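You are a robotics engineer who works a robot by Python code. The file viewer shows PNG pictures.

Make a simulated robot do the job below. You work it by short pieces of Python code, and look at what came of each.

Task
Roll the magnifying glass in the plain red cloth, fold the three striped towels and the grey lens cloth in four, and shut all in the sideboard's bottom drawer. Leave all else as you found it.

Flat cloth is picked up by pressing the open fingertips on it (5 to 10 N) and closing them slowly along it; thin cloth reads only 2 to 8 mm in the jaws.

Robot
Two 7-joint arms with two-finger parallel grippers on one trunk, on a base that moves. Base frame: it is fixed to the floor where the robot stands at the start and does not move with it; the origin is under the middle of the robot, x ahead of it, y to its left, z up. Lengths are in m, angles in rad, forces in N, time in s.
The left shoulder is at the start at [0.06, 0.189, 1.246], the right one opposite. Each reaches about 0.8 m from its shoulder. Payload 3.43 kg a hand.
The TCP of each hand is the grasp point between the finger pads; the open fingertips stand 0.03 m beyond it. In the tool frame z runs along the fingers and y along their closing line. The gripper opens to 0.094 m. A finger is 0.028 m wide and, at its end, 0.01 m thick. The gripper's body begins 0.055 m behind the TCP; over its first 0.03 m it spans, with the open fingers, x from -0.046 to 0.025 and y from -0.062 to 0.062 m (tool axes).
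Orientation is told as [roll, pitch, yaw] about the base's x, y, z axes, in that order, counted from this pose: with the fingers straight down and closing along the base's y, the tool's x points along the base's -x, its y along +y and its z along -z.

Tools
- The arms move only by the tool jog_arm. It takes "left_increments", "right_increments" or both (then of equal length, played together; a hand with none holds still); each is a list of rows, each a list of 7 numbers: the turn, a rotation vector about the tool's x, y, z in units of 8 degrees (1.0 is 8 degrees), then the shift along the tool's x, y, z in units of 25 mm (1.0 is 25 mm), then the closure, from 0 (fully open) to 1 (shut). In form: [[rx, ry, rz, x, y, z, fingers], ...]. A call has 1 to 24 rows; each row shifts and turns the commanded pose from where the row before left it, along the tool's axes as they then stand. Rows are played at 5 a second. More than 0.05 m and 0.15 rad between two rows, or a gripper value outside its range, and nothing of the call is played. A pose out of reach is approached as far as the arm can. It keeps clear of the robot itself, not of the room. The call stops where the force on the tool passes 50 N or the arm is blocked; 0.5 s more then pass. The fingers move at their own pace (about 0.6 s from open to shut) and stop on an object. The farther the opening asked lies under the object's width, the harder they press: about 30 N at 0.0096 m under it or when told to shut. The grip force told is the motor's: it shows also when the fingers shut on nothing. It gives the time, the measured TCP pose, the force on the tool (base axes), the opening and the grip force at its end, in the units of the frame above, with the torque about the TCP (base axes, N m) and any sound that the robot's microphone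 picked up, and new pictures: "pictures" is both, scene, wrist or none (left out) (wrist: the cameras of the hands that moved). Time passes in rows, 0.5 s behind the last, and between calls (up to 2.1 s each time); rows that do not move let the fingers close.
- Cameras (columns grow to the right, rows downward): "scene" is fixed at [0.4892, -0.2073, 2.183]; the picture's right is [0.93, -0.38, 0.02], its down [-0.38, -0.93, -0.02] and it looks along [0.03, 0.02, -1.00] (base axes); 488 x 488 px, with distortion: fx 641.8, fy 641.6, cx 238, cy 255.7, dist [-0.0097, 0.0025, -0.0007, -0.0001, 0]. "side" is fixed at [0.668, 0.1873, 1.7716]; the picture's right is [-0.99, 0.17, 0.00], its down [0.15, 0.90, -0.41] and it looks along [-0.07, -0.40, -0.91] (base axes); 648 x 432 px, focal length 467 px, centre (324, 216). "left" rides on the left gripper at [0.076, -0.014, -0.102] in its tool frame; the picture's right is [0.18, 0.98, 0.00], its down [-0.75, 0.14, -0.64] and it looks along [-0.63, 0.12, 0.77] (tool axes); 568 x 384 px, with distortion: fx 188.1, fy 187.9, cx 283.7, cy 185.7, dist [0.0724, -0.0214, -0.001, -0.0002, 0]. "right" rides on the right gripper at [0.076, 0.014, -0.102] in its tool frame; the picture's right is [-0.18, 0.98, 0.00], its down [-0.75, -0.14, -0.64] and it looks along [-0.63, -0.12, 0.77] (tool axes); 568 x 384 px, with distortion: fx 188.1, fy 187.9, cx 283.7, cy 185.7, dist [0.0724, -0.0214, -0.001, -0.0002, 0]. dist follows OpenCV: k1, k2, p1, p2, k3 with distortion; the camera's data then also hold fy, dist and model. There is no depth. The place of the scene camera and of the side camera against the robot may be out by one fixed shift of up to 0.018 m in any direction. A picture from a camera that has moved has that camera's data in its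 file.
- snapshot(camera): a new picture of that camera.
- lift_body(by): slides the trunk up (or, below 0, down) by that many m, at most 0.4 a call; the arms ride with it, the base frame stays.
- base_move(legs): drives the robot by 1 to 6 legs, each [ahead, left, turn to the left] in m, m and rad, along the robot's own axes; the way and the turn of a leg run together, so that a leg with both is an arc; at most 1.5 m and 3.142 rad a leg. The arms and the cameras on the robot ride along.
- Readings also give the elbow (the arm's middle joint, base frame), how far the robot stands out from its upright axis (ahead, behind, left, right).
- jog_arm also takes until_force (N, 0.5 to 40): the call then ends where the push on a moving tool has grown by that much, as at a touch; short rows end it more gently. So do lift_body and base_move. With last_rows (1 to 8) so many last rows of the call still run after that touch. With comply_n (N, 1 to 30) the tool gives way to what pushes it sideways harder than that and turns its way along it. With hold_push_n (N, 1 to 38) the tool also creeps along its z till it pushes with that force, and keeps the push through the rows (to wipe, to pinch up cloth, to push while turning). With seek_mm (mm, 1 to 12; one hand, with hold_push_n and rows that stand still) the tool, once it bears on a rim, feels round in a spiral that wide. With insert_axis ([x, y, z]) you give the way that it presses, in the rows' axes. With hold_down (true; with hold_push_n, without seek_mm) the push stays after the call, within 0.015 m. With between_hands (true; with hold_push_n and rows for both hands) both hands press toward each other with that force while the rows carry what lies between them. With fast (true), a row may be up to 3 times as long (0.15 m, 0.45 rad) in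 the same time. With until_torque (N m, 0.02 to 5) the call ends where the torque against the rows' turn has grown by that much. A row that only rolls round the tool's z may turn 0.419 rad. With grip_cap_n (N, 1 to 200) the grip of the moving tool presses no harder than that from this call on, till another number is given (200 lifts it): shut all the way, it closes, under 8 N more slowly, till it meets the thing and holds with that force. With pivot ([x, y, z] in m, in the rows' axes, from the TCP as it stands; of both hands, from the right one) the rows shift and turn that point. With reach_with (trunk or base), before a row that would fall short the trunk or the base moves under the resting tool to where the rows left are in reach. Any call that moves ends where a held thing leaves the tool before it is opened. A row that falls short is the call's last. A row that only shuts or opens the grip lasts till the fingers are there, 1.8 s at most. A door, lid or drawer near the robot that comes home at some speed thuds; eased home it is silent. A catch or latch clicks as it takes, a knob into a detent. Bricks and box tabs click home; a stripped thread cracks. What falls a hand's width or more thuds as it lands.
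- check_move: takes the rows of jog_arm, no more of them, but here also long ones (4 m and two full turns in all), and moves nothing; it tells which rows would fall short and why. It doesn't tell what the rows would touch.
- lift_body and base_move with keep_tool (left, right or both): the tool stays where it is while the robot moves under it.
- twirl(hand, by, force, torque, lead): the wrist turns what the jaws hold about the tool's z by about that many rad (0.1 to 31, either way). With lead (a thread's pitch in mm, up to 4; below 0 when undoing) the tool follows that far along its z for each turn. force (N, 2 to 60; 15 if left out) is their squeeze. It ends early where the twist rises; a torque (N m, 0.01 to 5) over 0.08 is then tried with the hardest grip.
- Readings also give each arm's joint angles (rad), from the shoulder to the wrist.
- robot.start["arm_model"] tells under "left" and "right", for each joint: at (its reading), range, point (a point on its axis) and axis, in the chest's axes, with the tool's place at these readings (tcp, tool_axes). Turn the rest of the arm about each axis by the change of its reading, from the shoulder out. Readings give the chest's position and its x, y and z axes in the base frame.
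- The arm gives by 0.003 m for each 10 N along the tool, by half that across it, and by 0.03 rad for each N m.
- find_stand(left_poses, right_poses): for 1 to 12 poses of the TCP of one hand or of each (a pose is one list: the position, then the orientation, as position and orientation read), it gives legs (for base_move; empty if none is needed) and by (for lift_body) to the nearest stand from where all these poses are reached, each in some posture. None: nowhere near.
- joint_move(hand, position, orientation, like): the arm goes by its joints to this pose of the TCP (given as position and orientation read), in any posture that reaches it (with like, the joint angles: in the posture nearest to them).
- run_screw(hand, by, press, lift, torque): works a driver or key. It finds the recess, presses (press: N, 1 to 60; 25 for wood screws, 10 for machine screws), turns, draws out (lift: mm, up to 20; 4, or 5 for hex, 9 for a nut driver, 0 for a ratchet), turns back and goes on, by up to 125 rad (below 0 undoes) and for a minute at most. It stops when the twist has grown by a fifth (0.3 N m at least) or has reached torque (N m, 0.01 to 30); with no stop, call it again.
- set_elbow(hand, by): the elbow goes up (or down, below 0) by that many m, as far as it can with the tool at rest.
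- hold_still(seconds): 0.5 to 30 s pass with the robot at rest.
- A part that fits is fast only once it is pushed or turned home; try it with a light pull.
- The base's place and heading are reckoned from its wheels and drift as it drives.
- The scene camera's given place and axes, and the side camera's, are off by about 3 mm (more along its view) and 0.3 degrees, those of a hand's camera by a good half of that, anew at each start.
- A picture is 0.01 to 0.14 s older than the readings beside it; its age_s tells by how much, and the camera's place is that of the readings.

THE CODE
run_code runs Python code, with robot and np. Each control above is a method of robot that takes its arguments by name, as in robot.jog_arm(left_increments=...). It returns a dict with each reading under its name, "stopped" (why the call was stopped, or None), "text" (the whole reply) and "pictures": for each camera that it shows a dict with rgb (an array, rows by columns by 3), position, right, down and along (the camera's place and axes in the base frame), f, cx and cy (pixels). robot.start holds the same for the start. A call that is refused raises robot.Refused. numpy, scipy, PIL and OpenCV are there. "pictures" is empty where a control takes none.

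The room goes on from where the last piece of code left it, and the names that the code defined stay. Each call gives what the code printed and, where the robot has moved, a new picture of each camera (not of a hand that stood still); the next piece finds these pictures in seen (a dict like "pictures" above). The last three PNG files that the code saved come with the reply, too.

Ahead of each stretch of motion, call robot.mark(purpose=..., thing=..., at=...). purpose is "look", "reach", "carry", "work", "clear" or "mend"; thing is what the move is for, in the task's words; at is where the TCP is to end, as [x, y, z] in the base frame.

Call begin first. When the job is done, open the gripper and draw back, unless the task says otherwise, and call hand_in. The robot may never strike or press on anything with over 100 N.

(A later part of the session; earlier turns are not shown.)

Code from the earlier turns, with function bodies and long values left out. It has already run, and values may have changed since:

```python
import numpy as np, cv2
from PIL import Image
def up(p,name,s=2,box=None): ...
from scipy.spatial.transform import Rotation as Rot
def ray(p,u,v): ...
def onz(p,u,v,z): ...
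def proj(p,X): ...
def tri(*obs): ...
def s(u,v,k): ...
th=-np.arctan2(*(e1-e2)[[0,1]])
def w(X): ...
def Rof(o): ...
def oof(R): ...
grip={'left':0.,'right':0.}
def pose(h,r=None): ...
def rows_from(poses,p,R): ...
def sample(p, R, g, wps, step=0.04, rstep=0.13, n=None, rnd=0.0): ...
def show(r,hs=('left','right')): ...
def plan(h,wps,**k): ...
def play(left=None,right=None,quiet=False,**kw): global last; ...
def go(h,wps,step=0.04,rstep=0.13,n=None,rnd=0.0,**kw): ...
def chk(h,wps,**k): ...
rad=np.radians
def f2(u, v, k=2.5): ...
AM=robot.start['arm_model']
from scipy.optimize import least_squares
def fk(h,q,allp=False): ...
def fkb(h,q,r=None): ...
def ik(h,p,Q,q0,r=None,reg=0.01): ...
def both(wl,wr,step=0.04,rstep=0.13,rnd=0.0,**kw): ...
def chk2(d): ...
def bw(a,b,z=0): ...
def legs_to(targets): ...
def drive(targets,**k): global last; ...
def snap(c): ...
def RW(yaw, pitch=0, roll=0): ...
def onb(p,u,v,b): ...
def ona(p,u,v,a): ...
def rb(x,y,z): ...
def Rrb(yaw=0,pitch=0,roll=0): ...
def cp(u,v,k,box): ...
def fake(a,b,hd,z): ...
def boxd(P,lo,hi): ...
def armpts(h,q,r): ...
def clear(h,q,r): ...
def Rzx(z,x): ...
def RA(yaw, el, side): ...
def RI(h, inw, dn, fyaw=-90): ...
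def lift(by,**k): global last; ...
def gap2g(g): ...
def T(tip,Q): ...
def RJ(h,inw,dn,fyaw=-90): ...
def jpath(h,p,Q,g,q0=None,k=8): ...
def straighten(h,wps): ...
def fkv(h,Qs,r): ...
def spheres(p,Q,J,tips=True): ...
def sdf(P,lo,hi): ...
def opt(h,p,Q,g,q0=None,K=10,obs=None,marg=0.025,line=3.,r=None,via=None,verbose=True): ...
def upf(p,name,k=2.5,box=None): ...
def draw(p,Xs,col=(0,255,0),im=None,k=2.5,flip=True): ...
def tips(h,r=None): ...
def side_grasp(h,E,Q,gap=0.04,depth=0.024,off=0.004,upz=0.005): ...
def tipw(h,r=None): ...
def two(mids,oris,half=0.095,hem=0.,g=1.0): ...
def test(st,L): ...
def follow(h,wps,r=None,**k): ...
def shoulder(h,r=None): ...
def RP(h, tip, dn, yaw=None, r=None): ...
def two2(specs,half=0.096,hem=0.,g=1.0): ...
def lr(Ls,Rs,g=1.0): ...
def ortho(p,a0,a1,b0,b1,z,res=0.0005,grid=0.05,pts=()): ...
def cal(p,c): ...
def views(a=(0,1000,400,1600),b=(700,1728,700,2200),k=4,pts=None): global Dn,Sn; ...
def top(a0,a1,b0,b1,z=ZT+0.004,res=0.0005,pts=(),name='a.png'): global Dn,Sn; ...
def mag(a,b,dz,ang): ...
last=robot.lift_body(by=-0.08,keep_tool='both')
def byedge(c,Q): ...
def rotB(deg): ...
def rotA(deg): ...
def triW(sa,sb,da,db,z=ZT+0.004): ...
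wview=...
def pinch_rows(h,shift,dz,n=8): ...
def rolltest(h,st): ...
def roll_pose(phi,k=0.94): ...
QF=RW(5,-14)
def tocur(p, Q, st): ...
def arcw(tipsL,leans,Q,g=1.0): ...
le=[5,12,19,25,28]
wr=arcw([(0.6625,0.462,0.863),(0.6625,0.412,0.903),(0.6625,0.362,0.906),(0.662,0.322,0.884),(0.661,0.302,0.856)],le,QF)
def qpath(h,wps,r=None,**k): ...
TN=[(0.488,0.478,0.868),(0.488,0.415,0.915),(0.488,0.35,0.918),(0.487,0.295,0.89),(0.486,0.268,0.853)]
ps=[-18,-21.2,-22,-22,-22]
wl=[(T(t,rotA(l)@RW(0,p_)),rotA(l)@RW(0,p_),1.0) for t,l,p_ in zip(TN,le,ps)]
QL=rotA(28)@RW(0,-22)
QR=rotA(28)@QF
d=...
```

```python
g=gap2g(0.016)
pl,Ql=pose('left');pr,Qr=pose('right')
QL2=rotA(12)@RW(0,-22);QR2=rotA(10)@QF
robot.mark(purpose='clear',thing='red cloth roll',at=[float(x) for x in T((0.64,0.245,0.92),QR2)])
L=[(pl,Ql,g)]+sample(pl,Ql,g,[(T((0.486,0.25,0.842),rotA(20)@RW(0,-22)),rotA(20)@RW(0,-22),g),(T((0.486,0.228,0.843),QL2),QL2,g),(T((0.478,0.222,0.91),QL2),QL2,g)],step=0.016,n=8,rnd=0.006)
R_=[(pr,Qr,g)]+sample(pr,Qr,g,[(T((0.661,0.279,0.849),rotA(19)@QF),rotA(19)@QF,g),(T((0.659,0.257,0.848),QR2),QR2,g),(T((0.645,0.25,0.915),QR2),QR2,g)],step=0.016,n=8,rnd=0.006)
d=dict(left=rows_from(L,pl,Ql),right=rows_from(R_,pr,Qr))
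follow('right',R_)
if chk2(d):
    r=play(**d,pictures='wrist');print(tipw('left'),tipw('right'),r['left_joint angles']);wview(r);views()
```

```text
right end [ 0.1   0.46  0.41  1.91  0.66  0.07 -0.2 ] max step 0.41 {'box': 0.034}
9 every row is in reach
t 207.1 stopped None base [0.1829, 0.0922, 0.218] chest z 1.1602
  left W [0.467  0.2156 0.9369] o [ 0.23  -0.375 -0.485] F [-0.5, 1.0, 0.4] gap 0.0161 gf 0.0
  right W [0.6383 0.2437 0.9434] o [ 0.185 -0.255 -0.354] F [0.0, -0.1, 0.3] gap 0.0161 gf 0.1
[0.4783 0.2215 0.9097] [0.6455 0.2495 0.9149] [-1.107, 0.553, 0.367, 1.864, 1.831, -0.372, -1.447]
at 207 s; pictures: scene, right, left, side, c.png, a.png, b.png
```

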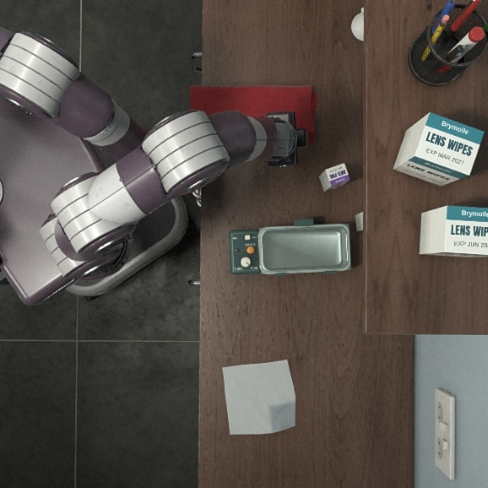

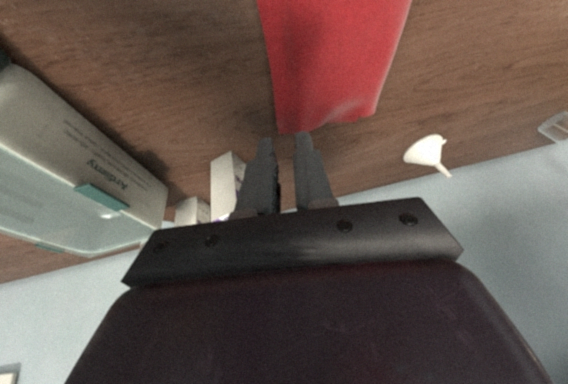

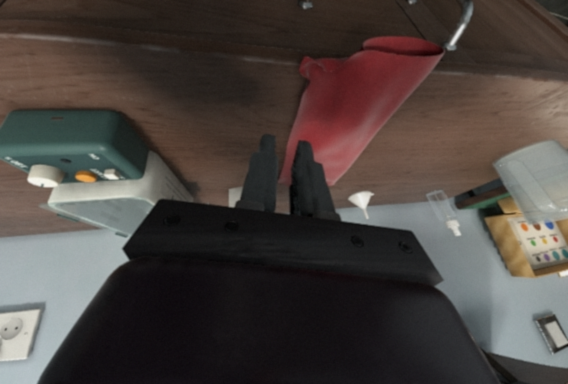

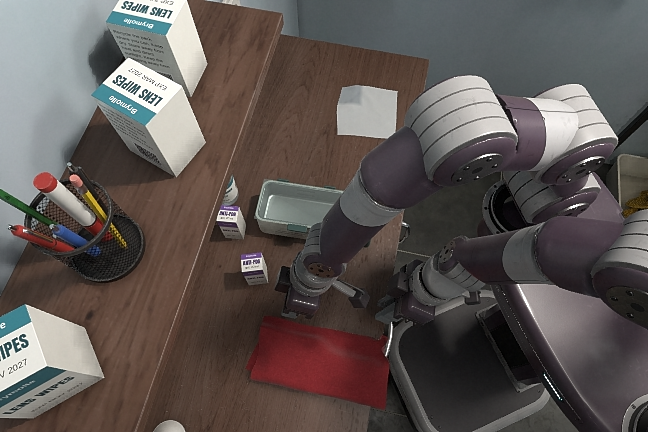

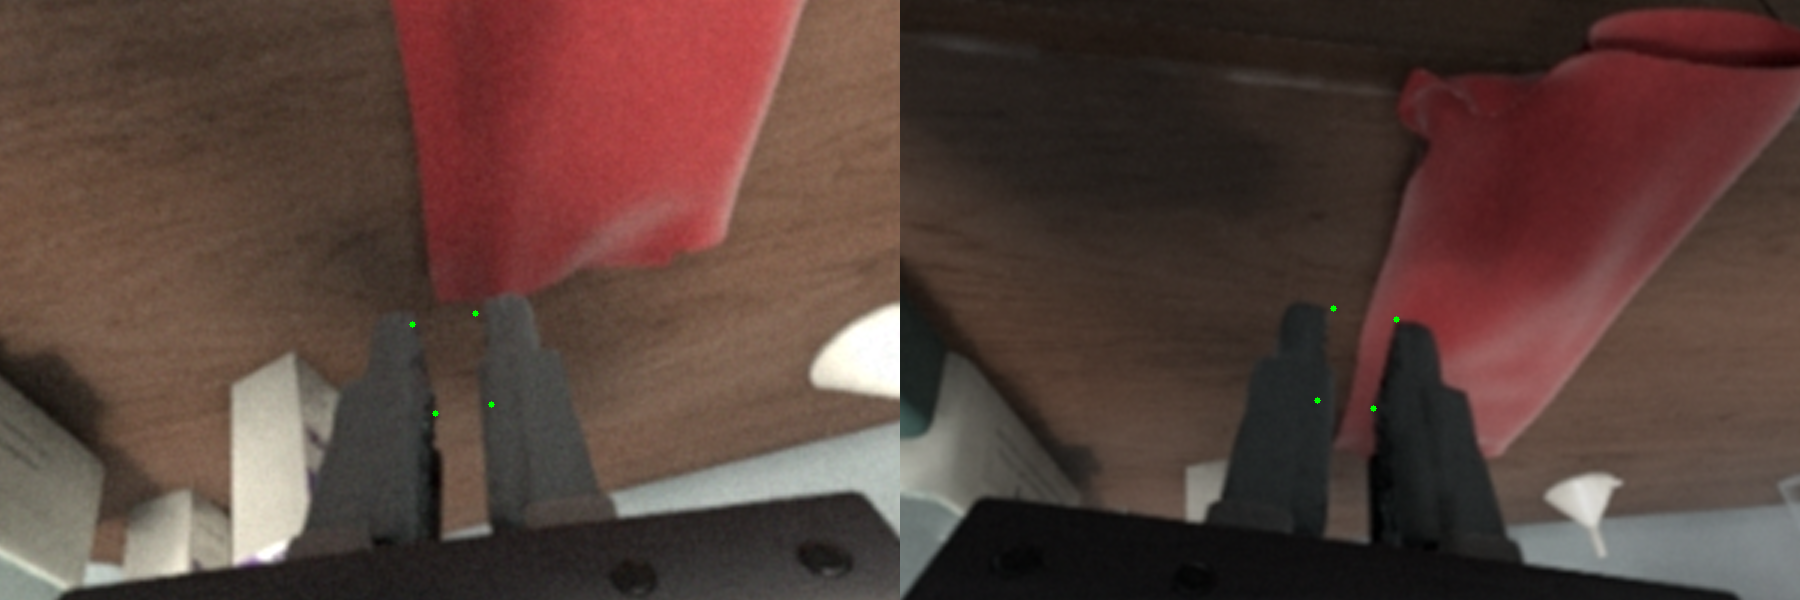

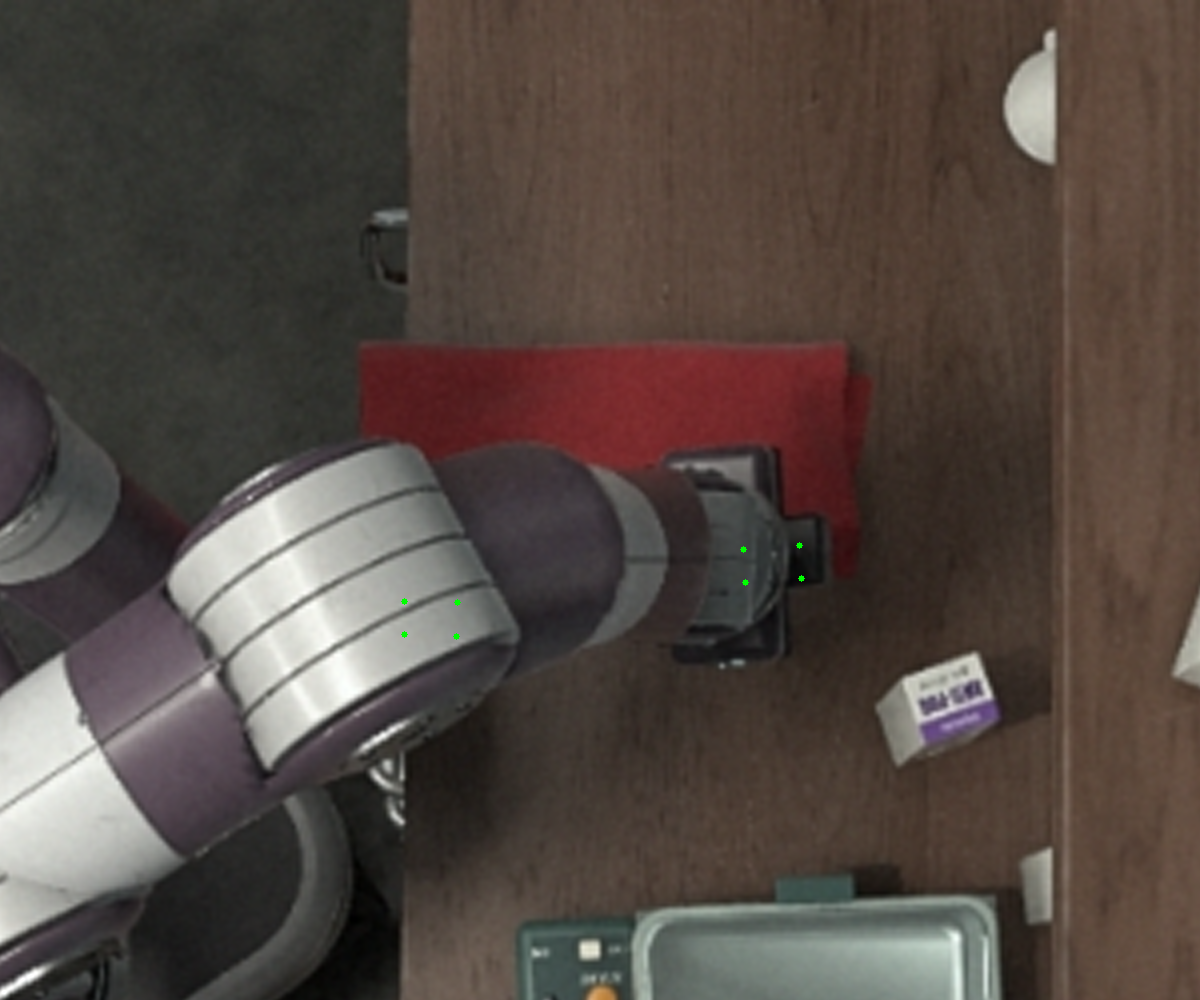

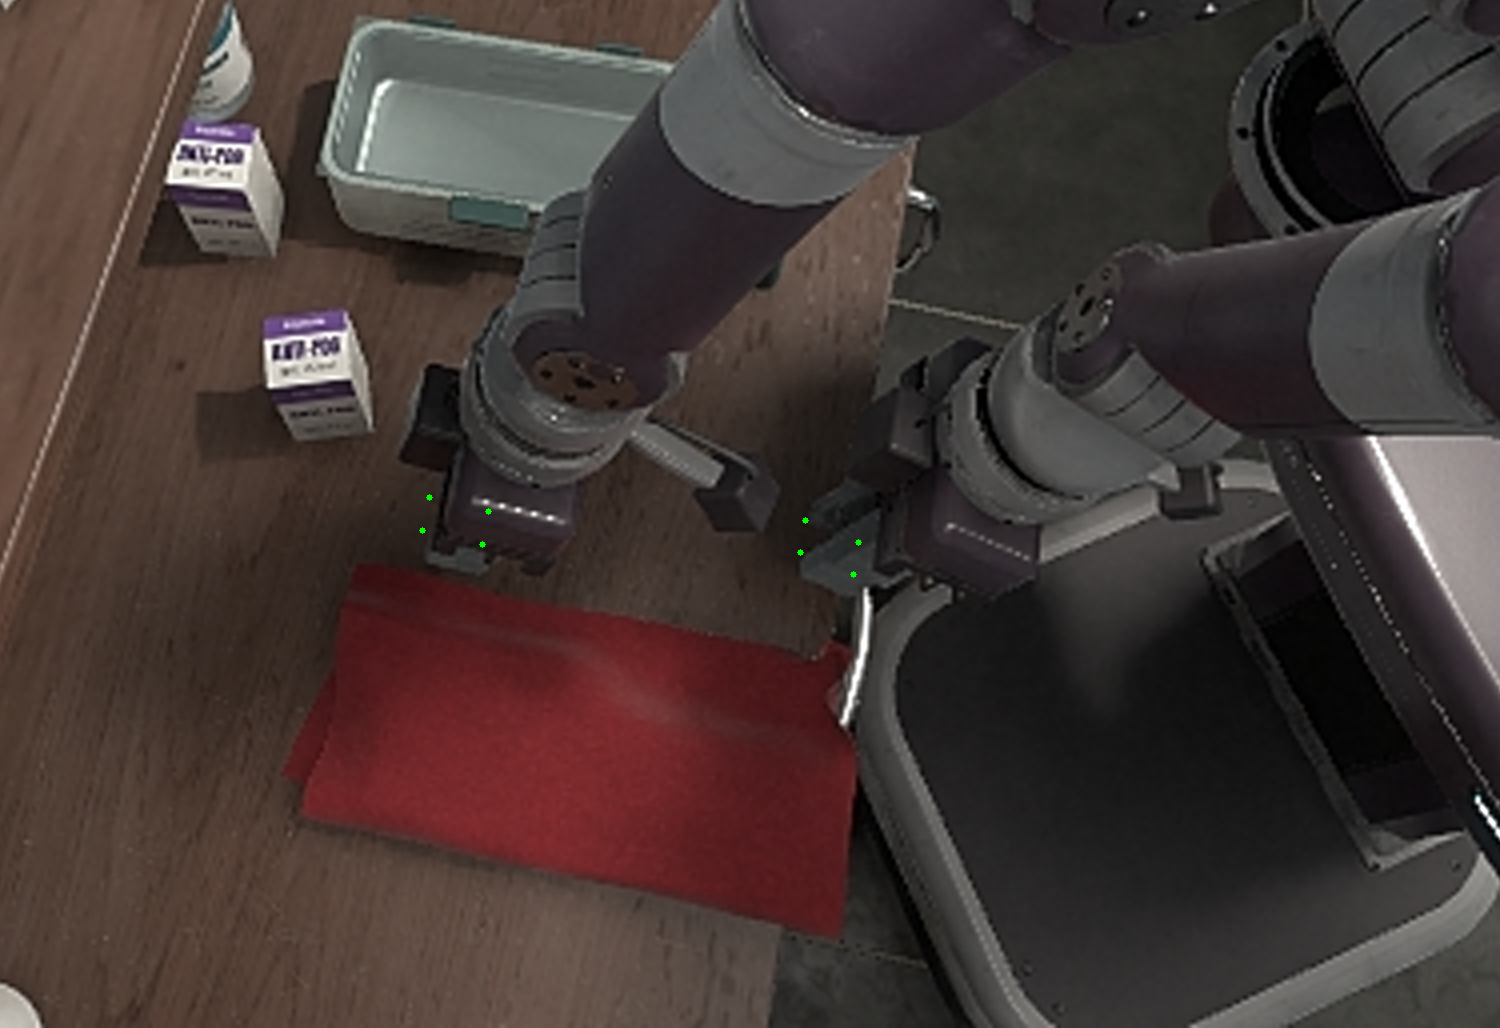

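```python
top(0.44,0.76,-0.47,-0.10,z=0.819,res=0.0004)
up(seen['left'],'b.png',s=6,box=(250,10,460,200))
```

```text
at 207 s; pictures: a.png, b.png
```

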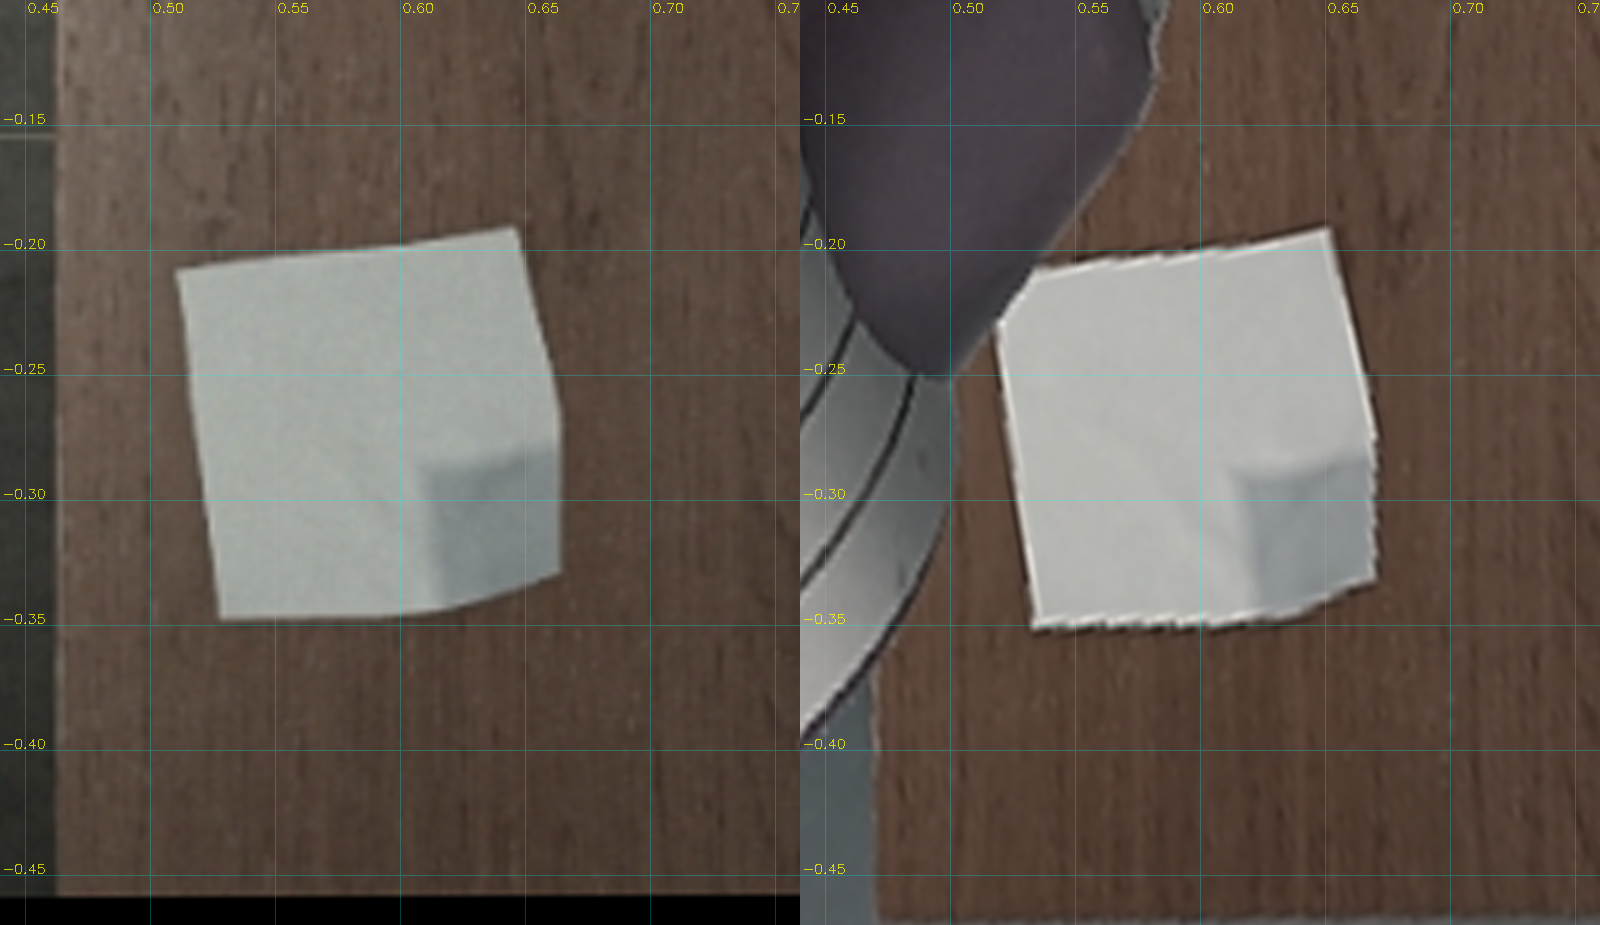

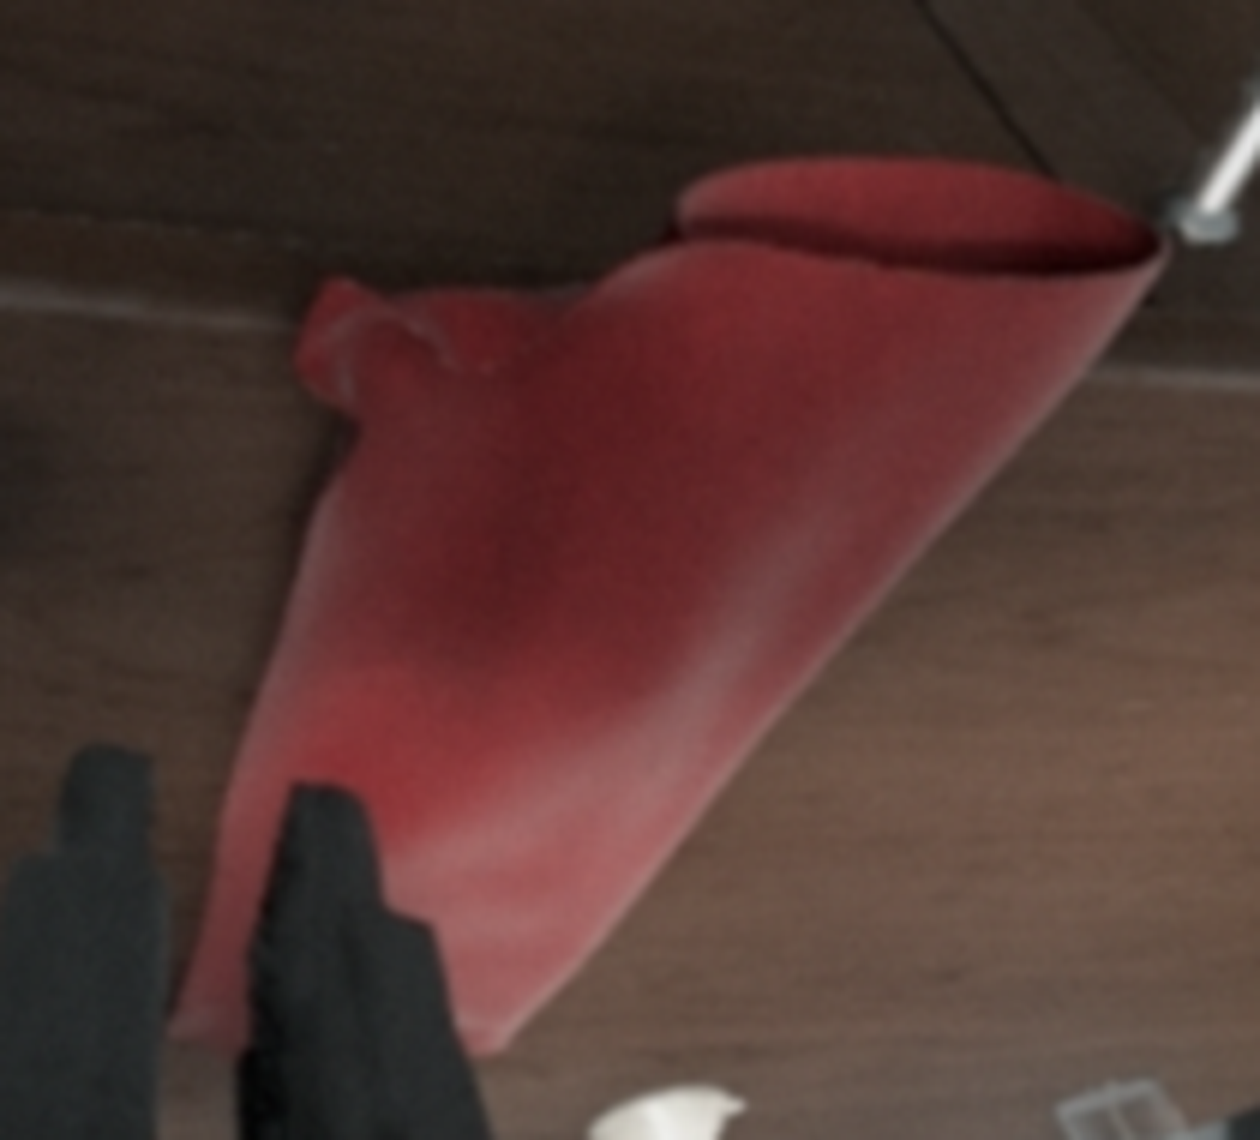

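```python
def QS(h,yaw=7,inw=15,lean=0):
    # hands side by side, closing along the direction 'yaw'; lean>0: tips point away from the robot
    Q=RW(yaw+(-90 if h=='left' else 90),-inw)
    ax=bw(-np.sin(rad(yaw)),np.cos(rad(yaw)))
    return Rot.from_rotvec(-ax*rad(lean)).as_matrix()@Q
print(w(QS('left',0,15,30)[:,2]),w(QS('right',0,15,30)[:,2]),w(QS('left',0,15,0)[:,0]))
for st in [(0.18,-0.29,0,1.16),(0.18,-0.29,5,1.22),(0.18,-0.29,5,1.28)]:
    test(st,[('left',(0.64,-0.216,0.9),QS('left',7,15,15)),('right',(0.652,-0.305,0.9),QS('right',7,15,15)),('left',(0.64,-0.216,0.822),QS('left')),('right',(0.652,-0.305,0.822),QS('right')),('left',(0.77,-0.20,0.835),QS('left',7,15,5)),('right',(0.78,-0.29,0.835),QS('right',7,15,5)),('left',(0.68,-0.21,0.84),QS('left',7,15,35)),('right',(0.69,-0.30,0.84),QS('right',7,15,35))])
print(last['left_joint angles'],last['right_joint angles'])
print(last['text'])
```

```text
[ 0.483  -0.2588 -0.8365] [ 0.483   0.2588 -0.8365] [-0.      0.9659 -0.2588]
(0.18, -0.29, 0, 1.16)
   left (0.64, -0.216, 0.9) [-0.18  0.79 -0.1   2.2  -1.16 -0.19 -0.12] 0.0 0.0 {}
   right (0.652, -0.305, 0.9) [-0.28  0.79  0.    1.99 -1.84 -0.23  0.43] 0.0 0.0 {}
   left (0.64, -0.216, 0.822) [-0.14  1.1  -0.16  1.92 -2.26 -0.33  0.98] 0.0 0.0 {'cleaner': 0.075}
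   right (0.652, -0.305, 0.822) [-0.26  1.11 -0.07  1.7  -2.51 -0.45  1.13] 0.0 0.0 {}
   left (0.77, -0.2, 0.835) [-0.08  1.32 -0.27  1.41 -2.7  -0.59  1.41] 0.0 0.0 {'shelf': 0.059, 'cleaner': 0.068}
   right (0.78, -0.29, 0.835) [-0.23  1.41 -0.22  1.09 -2.78 -0.77  1.42] 0.0 0.0 {'wall2': 0.076}
   left (0.68, -0.21, 0.84) [-0.27  0.1   1.64  0.94 -2.84  0.17  1.6 ] 0.005 0.08 {'sb': 0.061}
   right (0.69, -0.3, 0.84) [-0.38  0.21  1.64  0.71 -2.84  0.02  1.48] 0.007 0.12 {'sb': 0.063}
(0.18, -0.29, 5, 1.22)
   left (0.64, -0.216, 0.9) [-0.28  0.96 -0.03  2.04 -0.85 -0.23 -0.43] 0.0 0.0 {}
   right (0.652, -0.305, 0.9) [-0.19  0.85  0.17  1.92 -1.15 -0.24 -0.28] 0.0 0.0 {}
   left (0.64, -0.216, 0.822) [-0.23  1.29 -0.15  1.74 -2.22 -0.32  0.95] 0.0 0.0 {'cleaner': 0.075}
   right (0.652, -0.305, 0.822) [-0.17  1.23 -0.04  1.66 -2.31 -0.36  0.91] 0.0 0.0 {}
   left (0.77, -0.2, 0.835) [-0.18  1.53 -0.27  1.17 -2.72 -0.61  1.44] 0.0 0.0 {'shelf': 0.062, 'cleaner': 0.068}
   right (0.78, -0.29, 0.835) [-0.14  1.5  -0.19  1.1  -2.72 -0.66  1.34] 0.0 0.0 {'wall2': 0.076}
   left (0.68, -0.21, 0.84) [-0.36  0.43  1.64  0.63 -2.84  0.19  1.6 ] 0.005 0.09 {'sb': 0.06}
   right (0.69, -0.3, 0.84) [-0.32  0.42  1.64  0.63 -2.84  0.14  1.5 ] 0.008 0.15 {'sb': 0.063}
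(0.18, -0.29, 5, 1.28)
   left (0.64, -0.216, 0.9) [-0.28  1.09  0.08  1.89 -0.63 -0.29 -0.65] 0.0 0.0 {}
   right (0.652, -0.305, 0.9) [-0.19  0.96  0.33  1.73 -0.91 -0.28 -0.52] 0.0 0.0 {}
   left (0.64, -0.216, 0.822) [-0.23  1.45 -0.13  1.59 -2.12 -0.3   0.85] 0.0 0.0 {'cleaner': 0.075}
   right (0.652, -0.305, 0.822) [-0.17  1.4  -0.    1.5  -2.24 -0.33  0.84] 0.0 0.0 {}
   left (0.77, -0.2, 0.835) [-0.18  1.71 -0.26  0.96 -2.73 -0.62  1.44] 0.0 0.0 {'shelf': 0.063, 'cleaner': 0.068}
   right (0.78, -0.29, 0.835) [-0.14  1.7  -0.19  0.89 -2.73 -0.67  1.35] 0.0 0.0 {'wall2': 0.076}
   left (0.68, -0.21, 0.84) [-0.36  0.74  1.64  0.33 -2.84  0.2   1.6 ] 0.005 0.09 {'sb': 0.059}
   right (0.69, -0.3, 0.84) [-0.32  0.73  1.64  0.32 -2.84  0.15  1.51] 0.009 0.15 {'sb': 0.061}
[-1.107, 0.553, 0.367, 1.864, 1.831, -0.372, -1.447] [0.099, 0.386, 0.532, 1.834, 0.578, 0.093, -0.12]
time: 207.1
left_position: [0.5141, 0.0179, 0.9369]
left_orientation: [0.23, -0.375, -0.485]
left_force: [-0.5, 1.0, 0.4]
left_wrist_torque: [-0.14, -0.02, -0.02]
left_finger_gap: 0.0161
left_gripper_force: 0.0
left_joint angles: [-1.107, 0.553, 0.367, 1.864, 1.831, -0.372, -1.447]
left_elbow: [0.3458, 0.11, 1.364]
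right_position: [0.6829, -0.0226, 0.9434]
right_orientation: [0.185, -0.255, -0.354]
right_force: [0.0, -0.1, 0.3]
right_wrist_torque: [0.01, 0.0, 0.0]
right_finger_gap: 0.0161
right_gripper_force: 0.1
right_joint angles: [0.099, 0.386, 0.532, 1.834, 0.578, 0.093, -0.12]
right_elbow: [0.487, -0.0549, 1.3759]
left joints allow a turn about the tool's z of: [1.571, -5.236]
right joints allow a turn about the tool's z of: [4.363, -3.316]
trunk travel left (down, up): [-0.732, 0.258]
robot x, y, heading: [0.1829, 0.0922, 0.218]
stands out: [0.5, 0.26, 0.28, 0.28]
chest position: [0.1838, 0.0912, 1.1602]
chest axes: [[0.9766, 0.2151, -0.001], [-0.2151, 0.9766, 0.0011], [0.0013, -0.0008, 1.0]]
stops so far: 1, the hardest at 72 N
at 207 s; pictures: none, as the robot has not moved
```

```python
def ik3(h,p,Q,q0,r=None,q3=0.35,w3=0.05):
    r=r or last;lo,hi=np.array(AM[h]['range']).T
    def f(q):
        a,b=fkb(h,q,r)[:2]
        return np.concatenate([(a-p)*10,Rot.from_matrix(b.T@Q).as_rotvec()*2,[(q[2]-q3)*w3],(q-q0)*0.003])
    s_=least_squares(f,np.clip(q0,lo+.021,hi-.021),bounds=(lo+.02,hi-.02));a,b=fkb(h,s_.x,r)[:2]
    return s_.x,np.linalg.norm(a-p),np.linalg.norm(Rot.from_matrix(b.T@Q).as_rotvec())
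def test3(st,L,q0=None,q3=0.35):
    r_=fake(*st);print(st);q={h:np.array(q0 if q0 is not None else last[h+'_joint angles'],float) for h in('left','right')}
    for h,tip,Q in L:
        q[h],e1_,e2_=ik3(h,T(tip,Q),Q,q[h],r_,q3)
        print('  ',h,np.round(tip,3),q[h].round(2),round(e1_,3),round(e2_,2),{k:v for k,v in clear(h,q[h],r_).items() if v<0.06 and k!='rail'})
for inw in (15,22):
  for st in [(0.18,-0.31,7,1.2)]:
    L=[]
    for h,db,da in(('left',0,0),('right',-0.089,0.011)):
        L+=[(h,(0.63+da,-0.217+db,0.9),QS(h,7,inw,0)),(h,(0.64+da,-0.216+db,0.822),QS(h,7,inw)),(h,(0.77+da,-0.20+db,0.835),QS(h,7,inw,0)),(h,(0.72+da,-0.205+db,0.86),QS(h,7,inw,18)),(h,(0.68+da,-0.21+db,0.84),QS(h,7,inw,35))]
    test3(st,L,q0=[-0.2,1,0.35,1.6,0,0.4,-1.3])
```

```text
(0.18, -0.31, 7, 1.2)
   left [ 0.63  -0.217  0.9  ] [-0.23  0.75  0.35  1.61  0.62  0.45 -1.91] 0.0 0.0 {}
   left [ 0.64  -0.216  0.822] [-0.22  0.99  0.35  1.46  0.74  0.38 -2.04] 0.0 0.0 {}
   left [ 0.77  -0.2    0.835] [-0.17  1.32  0.35  0.53  0.32  0.93 -1.6 ] 0.0 0.0 {}
   left [ 0.72  -0.205  0.86 ] [-0.21  0.92  0.36  1.44  1.28  0.2  -2.64] 0.0 0.0 {}
   left [ 0.68 -0.21  0.84] [-0.27  0.36  1.64  0.59  1.63  0.11 -2.98] 0.009 0.1 {}
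   right [ 0.641 -0.306  0.9  ] [-0.18  0.74  0.35  1.63  0.63  0.45 -1.96] 0.0 0.0 {}
   right [ 0.651 -0.305  0.822] [-0.18  0.98  0.35  1.47  0.75  0.39 -2.09] 0.0 0.0 {}
   right [ 0.781 -0.289  0.835] [-0.14  1.3   0.35  0.57  0.33  0.92 -1.63] 0.0 0.0 {}
   right [ 0.731 -0.294  0.86 ] [-0.18  0.92  0.36  1.46  1.31  0.21 -2.71] 0.0 0.0 {}
   right [ 0.691 -0.299  0.84 ] [-0.23  0.35  1.64  0.61  1.6   0.13 -2.98] 0.009 0.1 {}
(0.18, -0.31, 7, 1.2)
   left [ 0.63  -0.217  0.9  ] [-0.16  0.77  0.35  1.63  0.88  0.5  -2.21] 0.0 0.0 {}
   left [ 0.64  -0.216  0.822] [-0.16  1.01  0.35  1.47  1.    0.45 -2.35] 0.0 0.0 {'cleaner': 0.058}
   left [ 0.77  -0.2    0.835] [-0.12  1.32  0.35  0.56  0.48  0.93 -1.75] 0.0 0.0 {'cleaner': 0.048}
   left [ 0.72  -0.205  0.86 ] [-0.15  0.94  0.36  1.44  1.48  0.34 -2.89] 0.0 0.0 {}
   left [ 0.68 -0.21  0.84] [-0.19  0.4   1.64  0.55  1.56  0.27 -2.98] 0.01 0.11 {}
   right [ 0.641 -0.306  0.9  ] [-0.12  0.76  0.35  1.64  0.87  0.51 -2.25] 0.0 0.0 {}
   right [ 0.651 -0.305  0.822] [-0.12  1.    0.35  1.48  0.99  0.46 -2.38] 0.0 0.0 {}
   right [ 0.781 -0.289  0.835] [-0.09  1.32  0.35  0.57  0.49  0.93 -1.78] 0.0 0.0 {}
   right [ 0.731 -0.294  0.86 ] [-0.11  0.94  0.36  1.45  1.47  0.35 -2.92] 0.0 0.0 {}
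   right [ 0.691 -0.299  0.84 ] [-0.15  0.39  1.64  0.56  1.52  0.3  -2.98] 0.01 0.11 {}
at 207 s; pictures: none, as the robot has not moved
```

```python
ST=(0.18,-0.315,7,1.2)
L=[]
for h,db,da,sg in(('left',0,0,1),('right',-0.089,0.011,-1)):
    L+=[(h,(0.59+da,-0.222+db+sg*0.02,0.96),QS(h,7,18,40)),(h,(0.63+da,-0.217+db,0.88),QS(h,7,18,10)),(h,(0.64+da,-0.216+db,0.822),QS(h,7,18)),(h,(0.77+da,-0.20+db,0.835),QS(h,7,18,10)),(h,(0.72+da,-0.205+db,0.86),QS(h,7,18,22)),(h,(0.68+da,-0.21+db,0.84),QS(h,7,18,35))]
test3((0.18,-0.315,7,1.16),L,q0=[-0.2,1,0.35,1.6,-0.5,-0.5,-0.8])
W2={}
for h,t in(('left',(0.59,-0.202,0.97)),('right',(0.601,-0.331,0.97))):
    Q=QS(h,7,18,40);p,Qc=tocur(T(t,Q),Q,ST)
    W2[h]=opt(h,p,Qc,gap2g(0.026),q0=np.array([-0.2,0.6,0.35,2.0,-0.5,-0.5,-0.8]),obs=['sb','shelf','box','cleaner'])
    print(w(p))
d=both(W2['left'],W2['right'],step=0.04,rstep=0.13)
chk2(d)
print(np.round([w(x[0]) for x in W2['left']],3));print(np.round([w(x[0]) for x in W2['right']],3))
```

```text
(0.18, -0.315, 7, 1.16)
   left [ 0.59  -0.202  0.96 ] [-0.25  0.39  0.35  2.41 -0.22 -0.76 -1.22] 0.0 0.0 {}
   left [ 0.63  -0.217  0.88 ] [-0.2   0.65  0.34  1.82 -1.91 -0.29  0.56] 0.0 0.0 {}
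   left [ 0.64  -0.216  0.822] [-0.18  0.88  0.35  1.53 -2.36 -0.45  1.03] 0.0 0.0 {}
   left [ 0.77  -0.2    0.835] [-0.15  1.05  0.35  1.   -2.61 -0.59  1.27] 0.0 0.0 {}
   left [ 0.72  -0.205  0.86 ] [-0.18  0.81  0.36  1.57 -1.49 -0.24  0.09] 0.0 0.0 {}
   left [ 0.68 -0.21  0.84] [-0.23  0.85  0.35  1.88 -0.31 -0.62 -1.13] 0.0 0.0 {'sb': 0.056}
   right [ 0.601 -0.331  0.96 ] [-0.22  0.38  0.35  2.43 -0.24 -0.78 -1.22] 0.0 0.0 {}
   right [ 0.641 -0.306  0.88 ] [-0.19  0.65  0.34  1.82 -1.9  -0.29  0.54] 0.0 0.0 {}
   right [ 0.651 -0.305  0.822] [-0.16  0.88  0.35  1.54 -2.36 -0.45  1.01] 0.0 0.0 {}
   right [ 0.781 -0.289  0.835] [-0.13  1.05  0.35  1.01 -2.6  -0.59  1.25] 0.0 0.0 {}
   right [ 0.731 -0.294  0.86 ] [-0.17  0.81  0.36  1.57 -1.49 -0.25  0.08] 0.0 0.0 {}
   right [ 0.691 -0.299  0.84 ] [-0.21  0.85  0.35  1.88 -0.33 -0.62 -1.12] 0.0 0.0 {'sb': 0.056}
left end [-0.24  0.24  0.5   2.33 -0.24 -0.69 -1.19] err 0.0 off line 0.009 clear {}
[0.4201 0.4466 0.9919]
right end [-0.23  0.08  0.72  2.22 -0.28 -0.63 -1.17] err 0.0 off line 0.005 clear {'box': 0.055}
[0.5016 0.3231 0.9919]
17 every row is in reach
[[0.465 0.241 0.942]
 [0.461 0.265 0.947]
 [0.458 0.288 0.952]
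 [0.453 0.312 0.957]
 [0.449 0.336 0.962]
 [0.445 0.36  0.967]
 [0.44  0.383 0.972]
 [0.435 0.406 0.978]
 [0.429 0.428 0.985]
 [0.42  0.447 0.992]]
[[0.626 0.251 0.947]
 [0.614 0.259 0.952]
 [0.601 0.267 0.957]
 [0.588 0.275 0.961]
 [0.574 0.283 0.966]
 [0.561 0.292 0.971]
 [0.547 0.3   0.976]
 [0.533 0.308 0.981]
 [0.518 0.316 0.986]
 [0.502 0.323 0.992]]
at 207 s; pictures: scene, side
```

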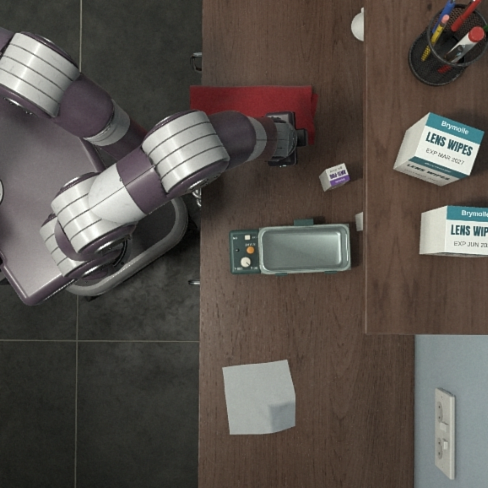

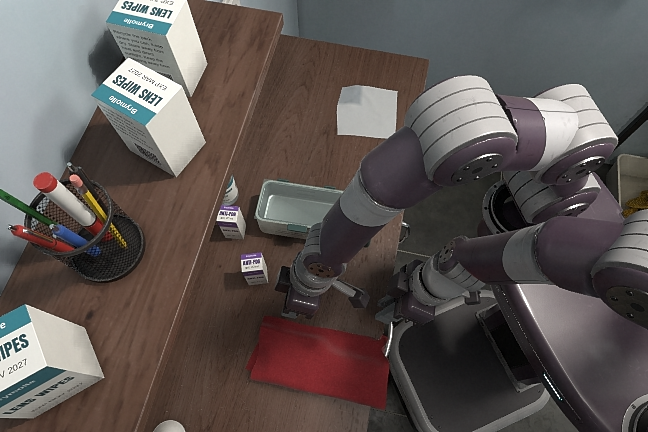

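```python
robot.mark(purpose='reach',thing='grey lens cloth',at=[float(x) for x in T((0.651,-0.305,0.822),QS('right',7,18))])
r=play(**d);print(r['left_joint angles'],r['right_joint angles'])
if not r['stopped'] and min(tipw('left')[2],tipw('right')[2])>0.96:
    drive([(0.14,-0.06,th+rad(18)),(0.18,-0.315,th+rad(7))])
    print(tipw('left'),tipw('right'))
    Pr,Pl=snap('right'),snap('left')
    Image.fromarray(np.hstack([ortho(Pr,0.44,0.76,-0.42,-0.12,0.819,0.0004),ortho(Pl,0.44,0.76,-0.42,-0.12,0.819,0.0004)])).save('a.png')
```

```text
t 211.0 stopped None base [0.1829, 0.0922, 0.218] chest z 1.1634
  left W [0.4184 0.4468 0.9911] o [ 0.722 -0.243 -1.56 ] F [-0.4, 1.0, 1.7] gap 0.0252 gf 0.1
  right W [0.5008 0.3243 0.9918] o [-0.721 -0.239  1.995] F [0.7, -0.7, 0.8] gap 0.0252 gf 0.0
[-0.236, -0.117, 0.995, 2.033, -0.319, -0.534, -1.108] [-0.236, 0.175, 0.6, 2.293, -0.255, -0.682, -1.19]
[[-0.0908 -0.1969 -0.3016]
 [-0.0162 -0.258  -0.192 ]]
t 214.5 stopped None base [0.0444, -0.3693, -0.275] chest z 1.1635
  left W [ 0.5712 -0.2033  0.9914] o [ 0.723 -0.242 -2.054] F [-0.2, 1.2, 1.2] gap 0.0252 gf 0.0
  right W [ 0.5849 -0.3507  0.9921] o [-0.721 -0.239  1.499] F [-0.1, -1.2, 0.4] gap 0.0252 gf 0.0
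base W [ 0.184  -0.3233] 0.12274907899904841
[ 0.5905 -0.2104  0.9696] [ 0.602  -0.3393  0.9702]
at 214 s; pictures: scene, right, left, side, a.png
```

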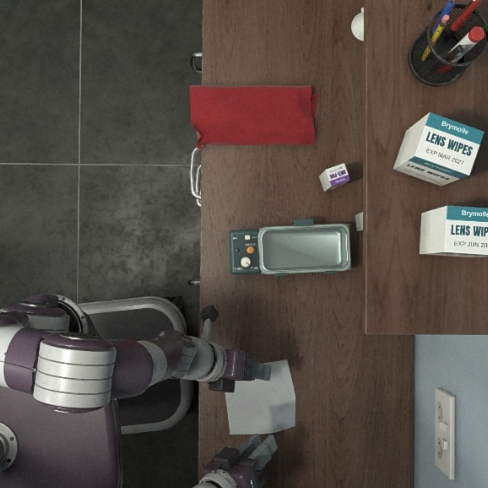

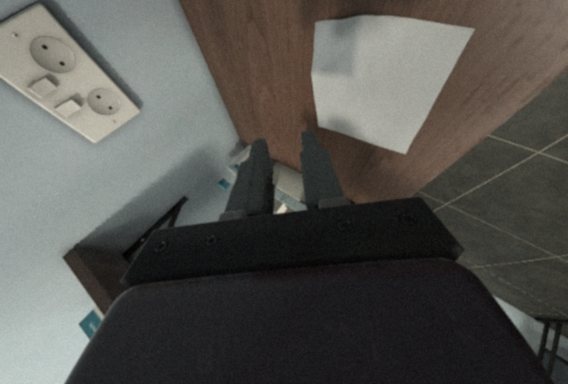

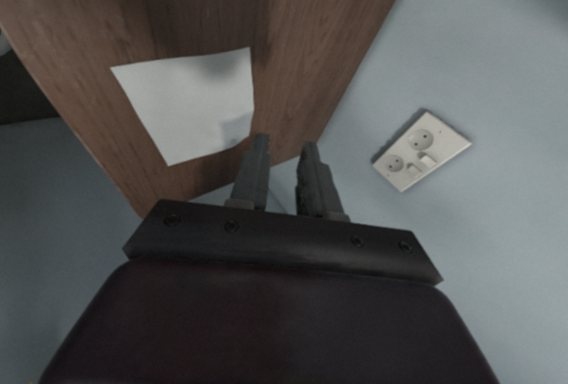

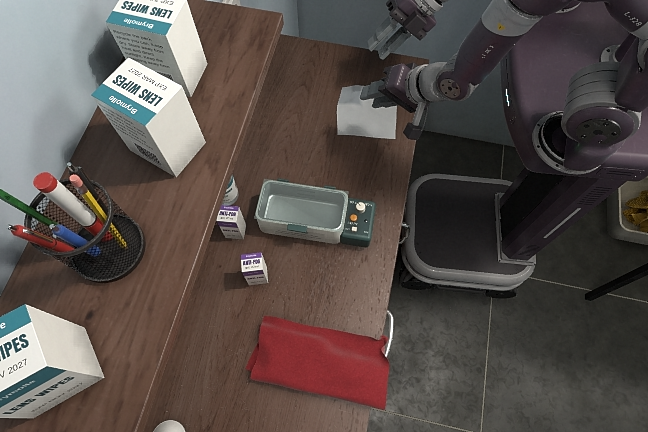

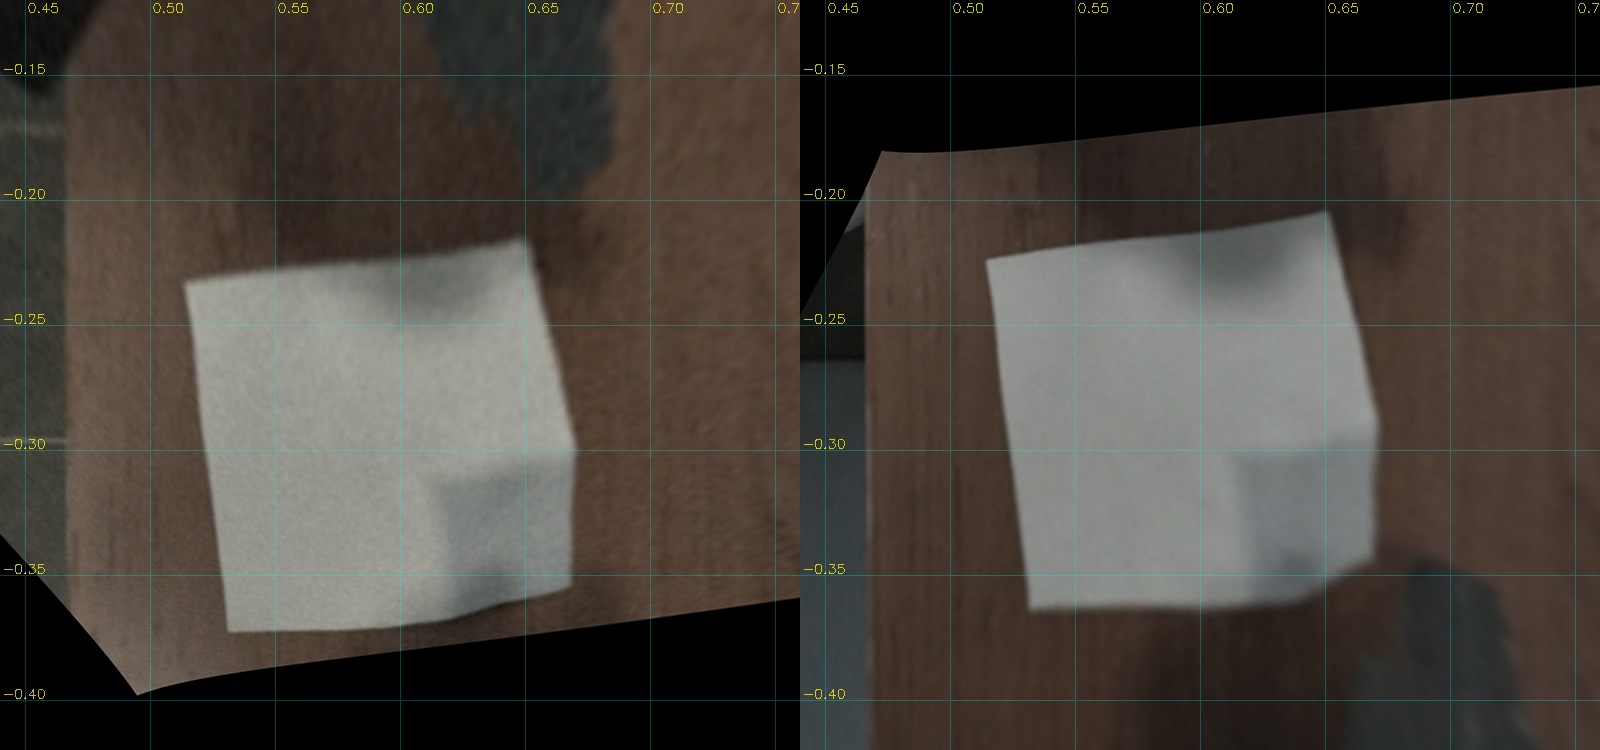

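```python
def unortho(P,x,y,a0,b1,z,res): return proj(P,np.array([bw(a0+x*res,b1-y*res,z)]))[0]
pairs={'NL':((185,283),(187,260)),'NR':((228,632),(230,610)),'FL':((527,237),(529,211)),'FR':((571,586),(573,557)),'bulge':((576,452),(578,425)),'peak':((425,483),(430,456)),'r':((450,620),(490,602))}
for k,(r_,l_) in pairs.items():
    ur=unortho(Pr,*r_,0.44,-0.12,0.819,0.0004);ul=unortho(Pl,*l_,0.44,-0.12,0.819,0.0004)
    print(k,tri((Pr,*ur),(Pl,*ul)))
up(Pr,'a.png',s=6,box=(290,0,490,170));up(Pl,'b.png',s=6,box=(90,30,290,180))
```

```text
NL (array([ 0.3861, -0.4086,  0.8132]), [0.0009, 0.0009])
NR (array([ 0.3469, -0.5476,  0.8135]), [0.0009, 0.0009])
FL (array([ 0.5237, -0.4446,  0.8126]), [0.0008, 0.0008])
FR (array([ 0.4855, -0.5841,  0.8115]), [0.0009, 0.0009])
bulge (array([ 0.5083, -0.534 ,  0.8121]), [0.0008, 0.0008])
peak (array([ 0.4465, -0.5218,  0.8122]), [0.0015, 0.0015])
r (array([ 0.4398, -0.5792,  0.8144]), [0.0078, 0.0078])
at 214 s; pictures: a.png, b.png
```

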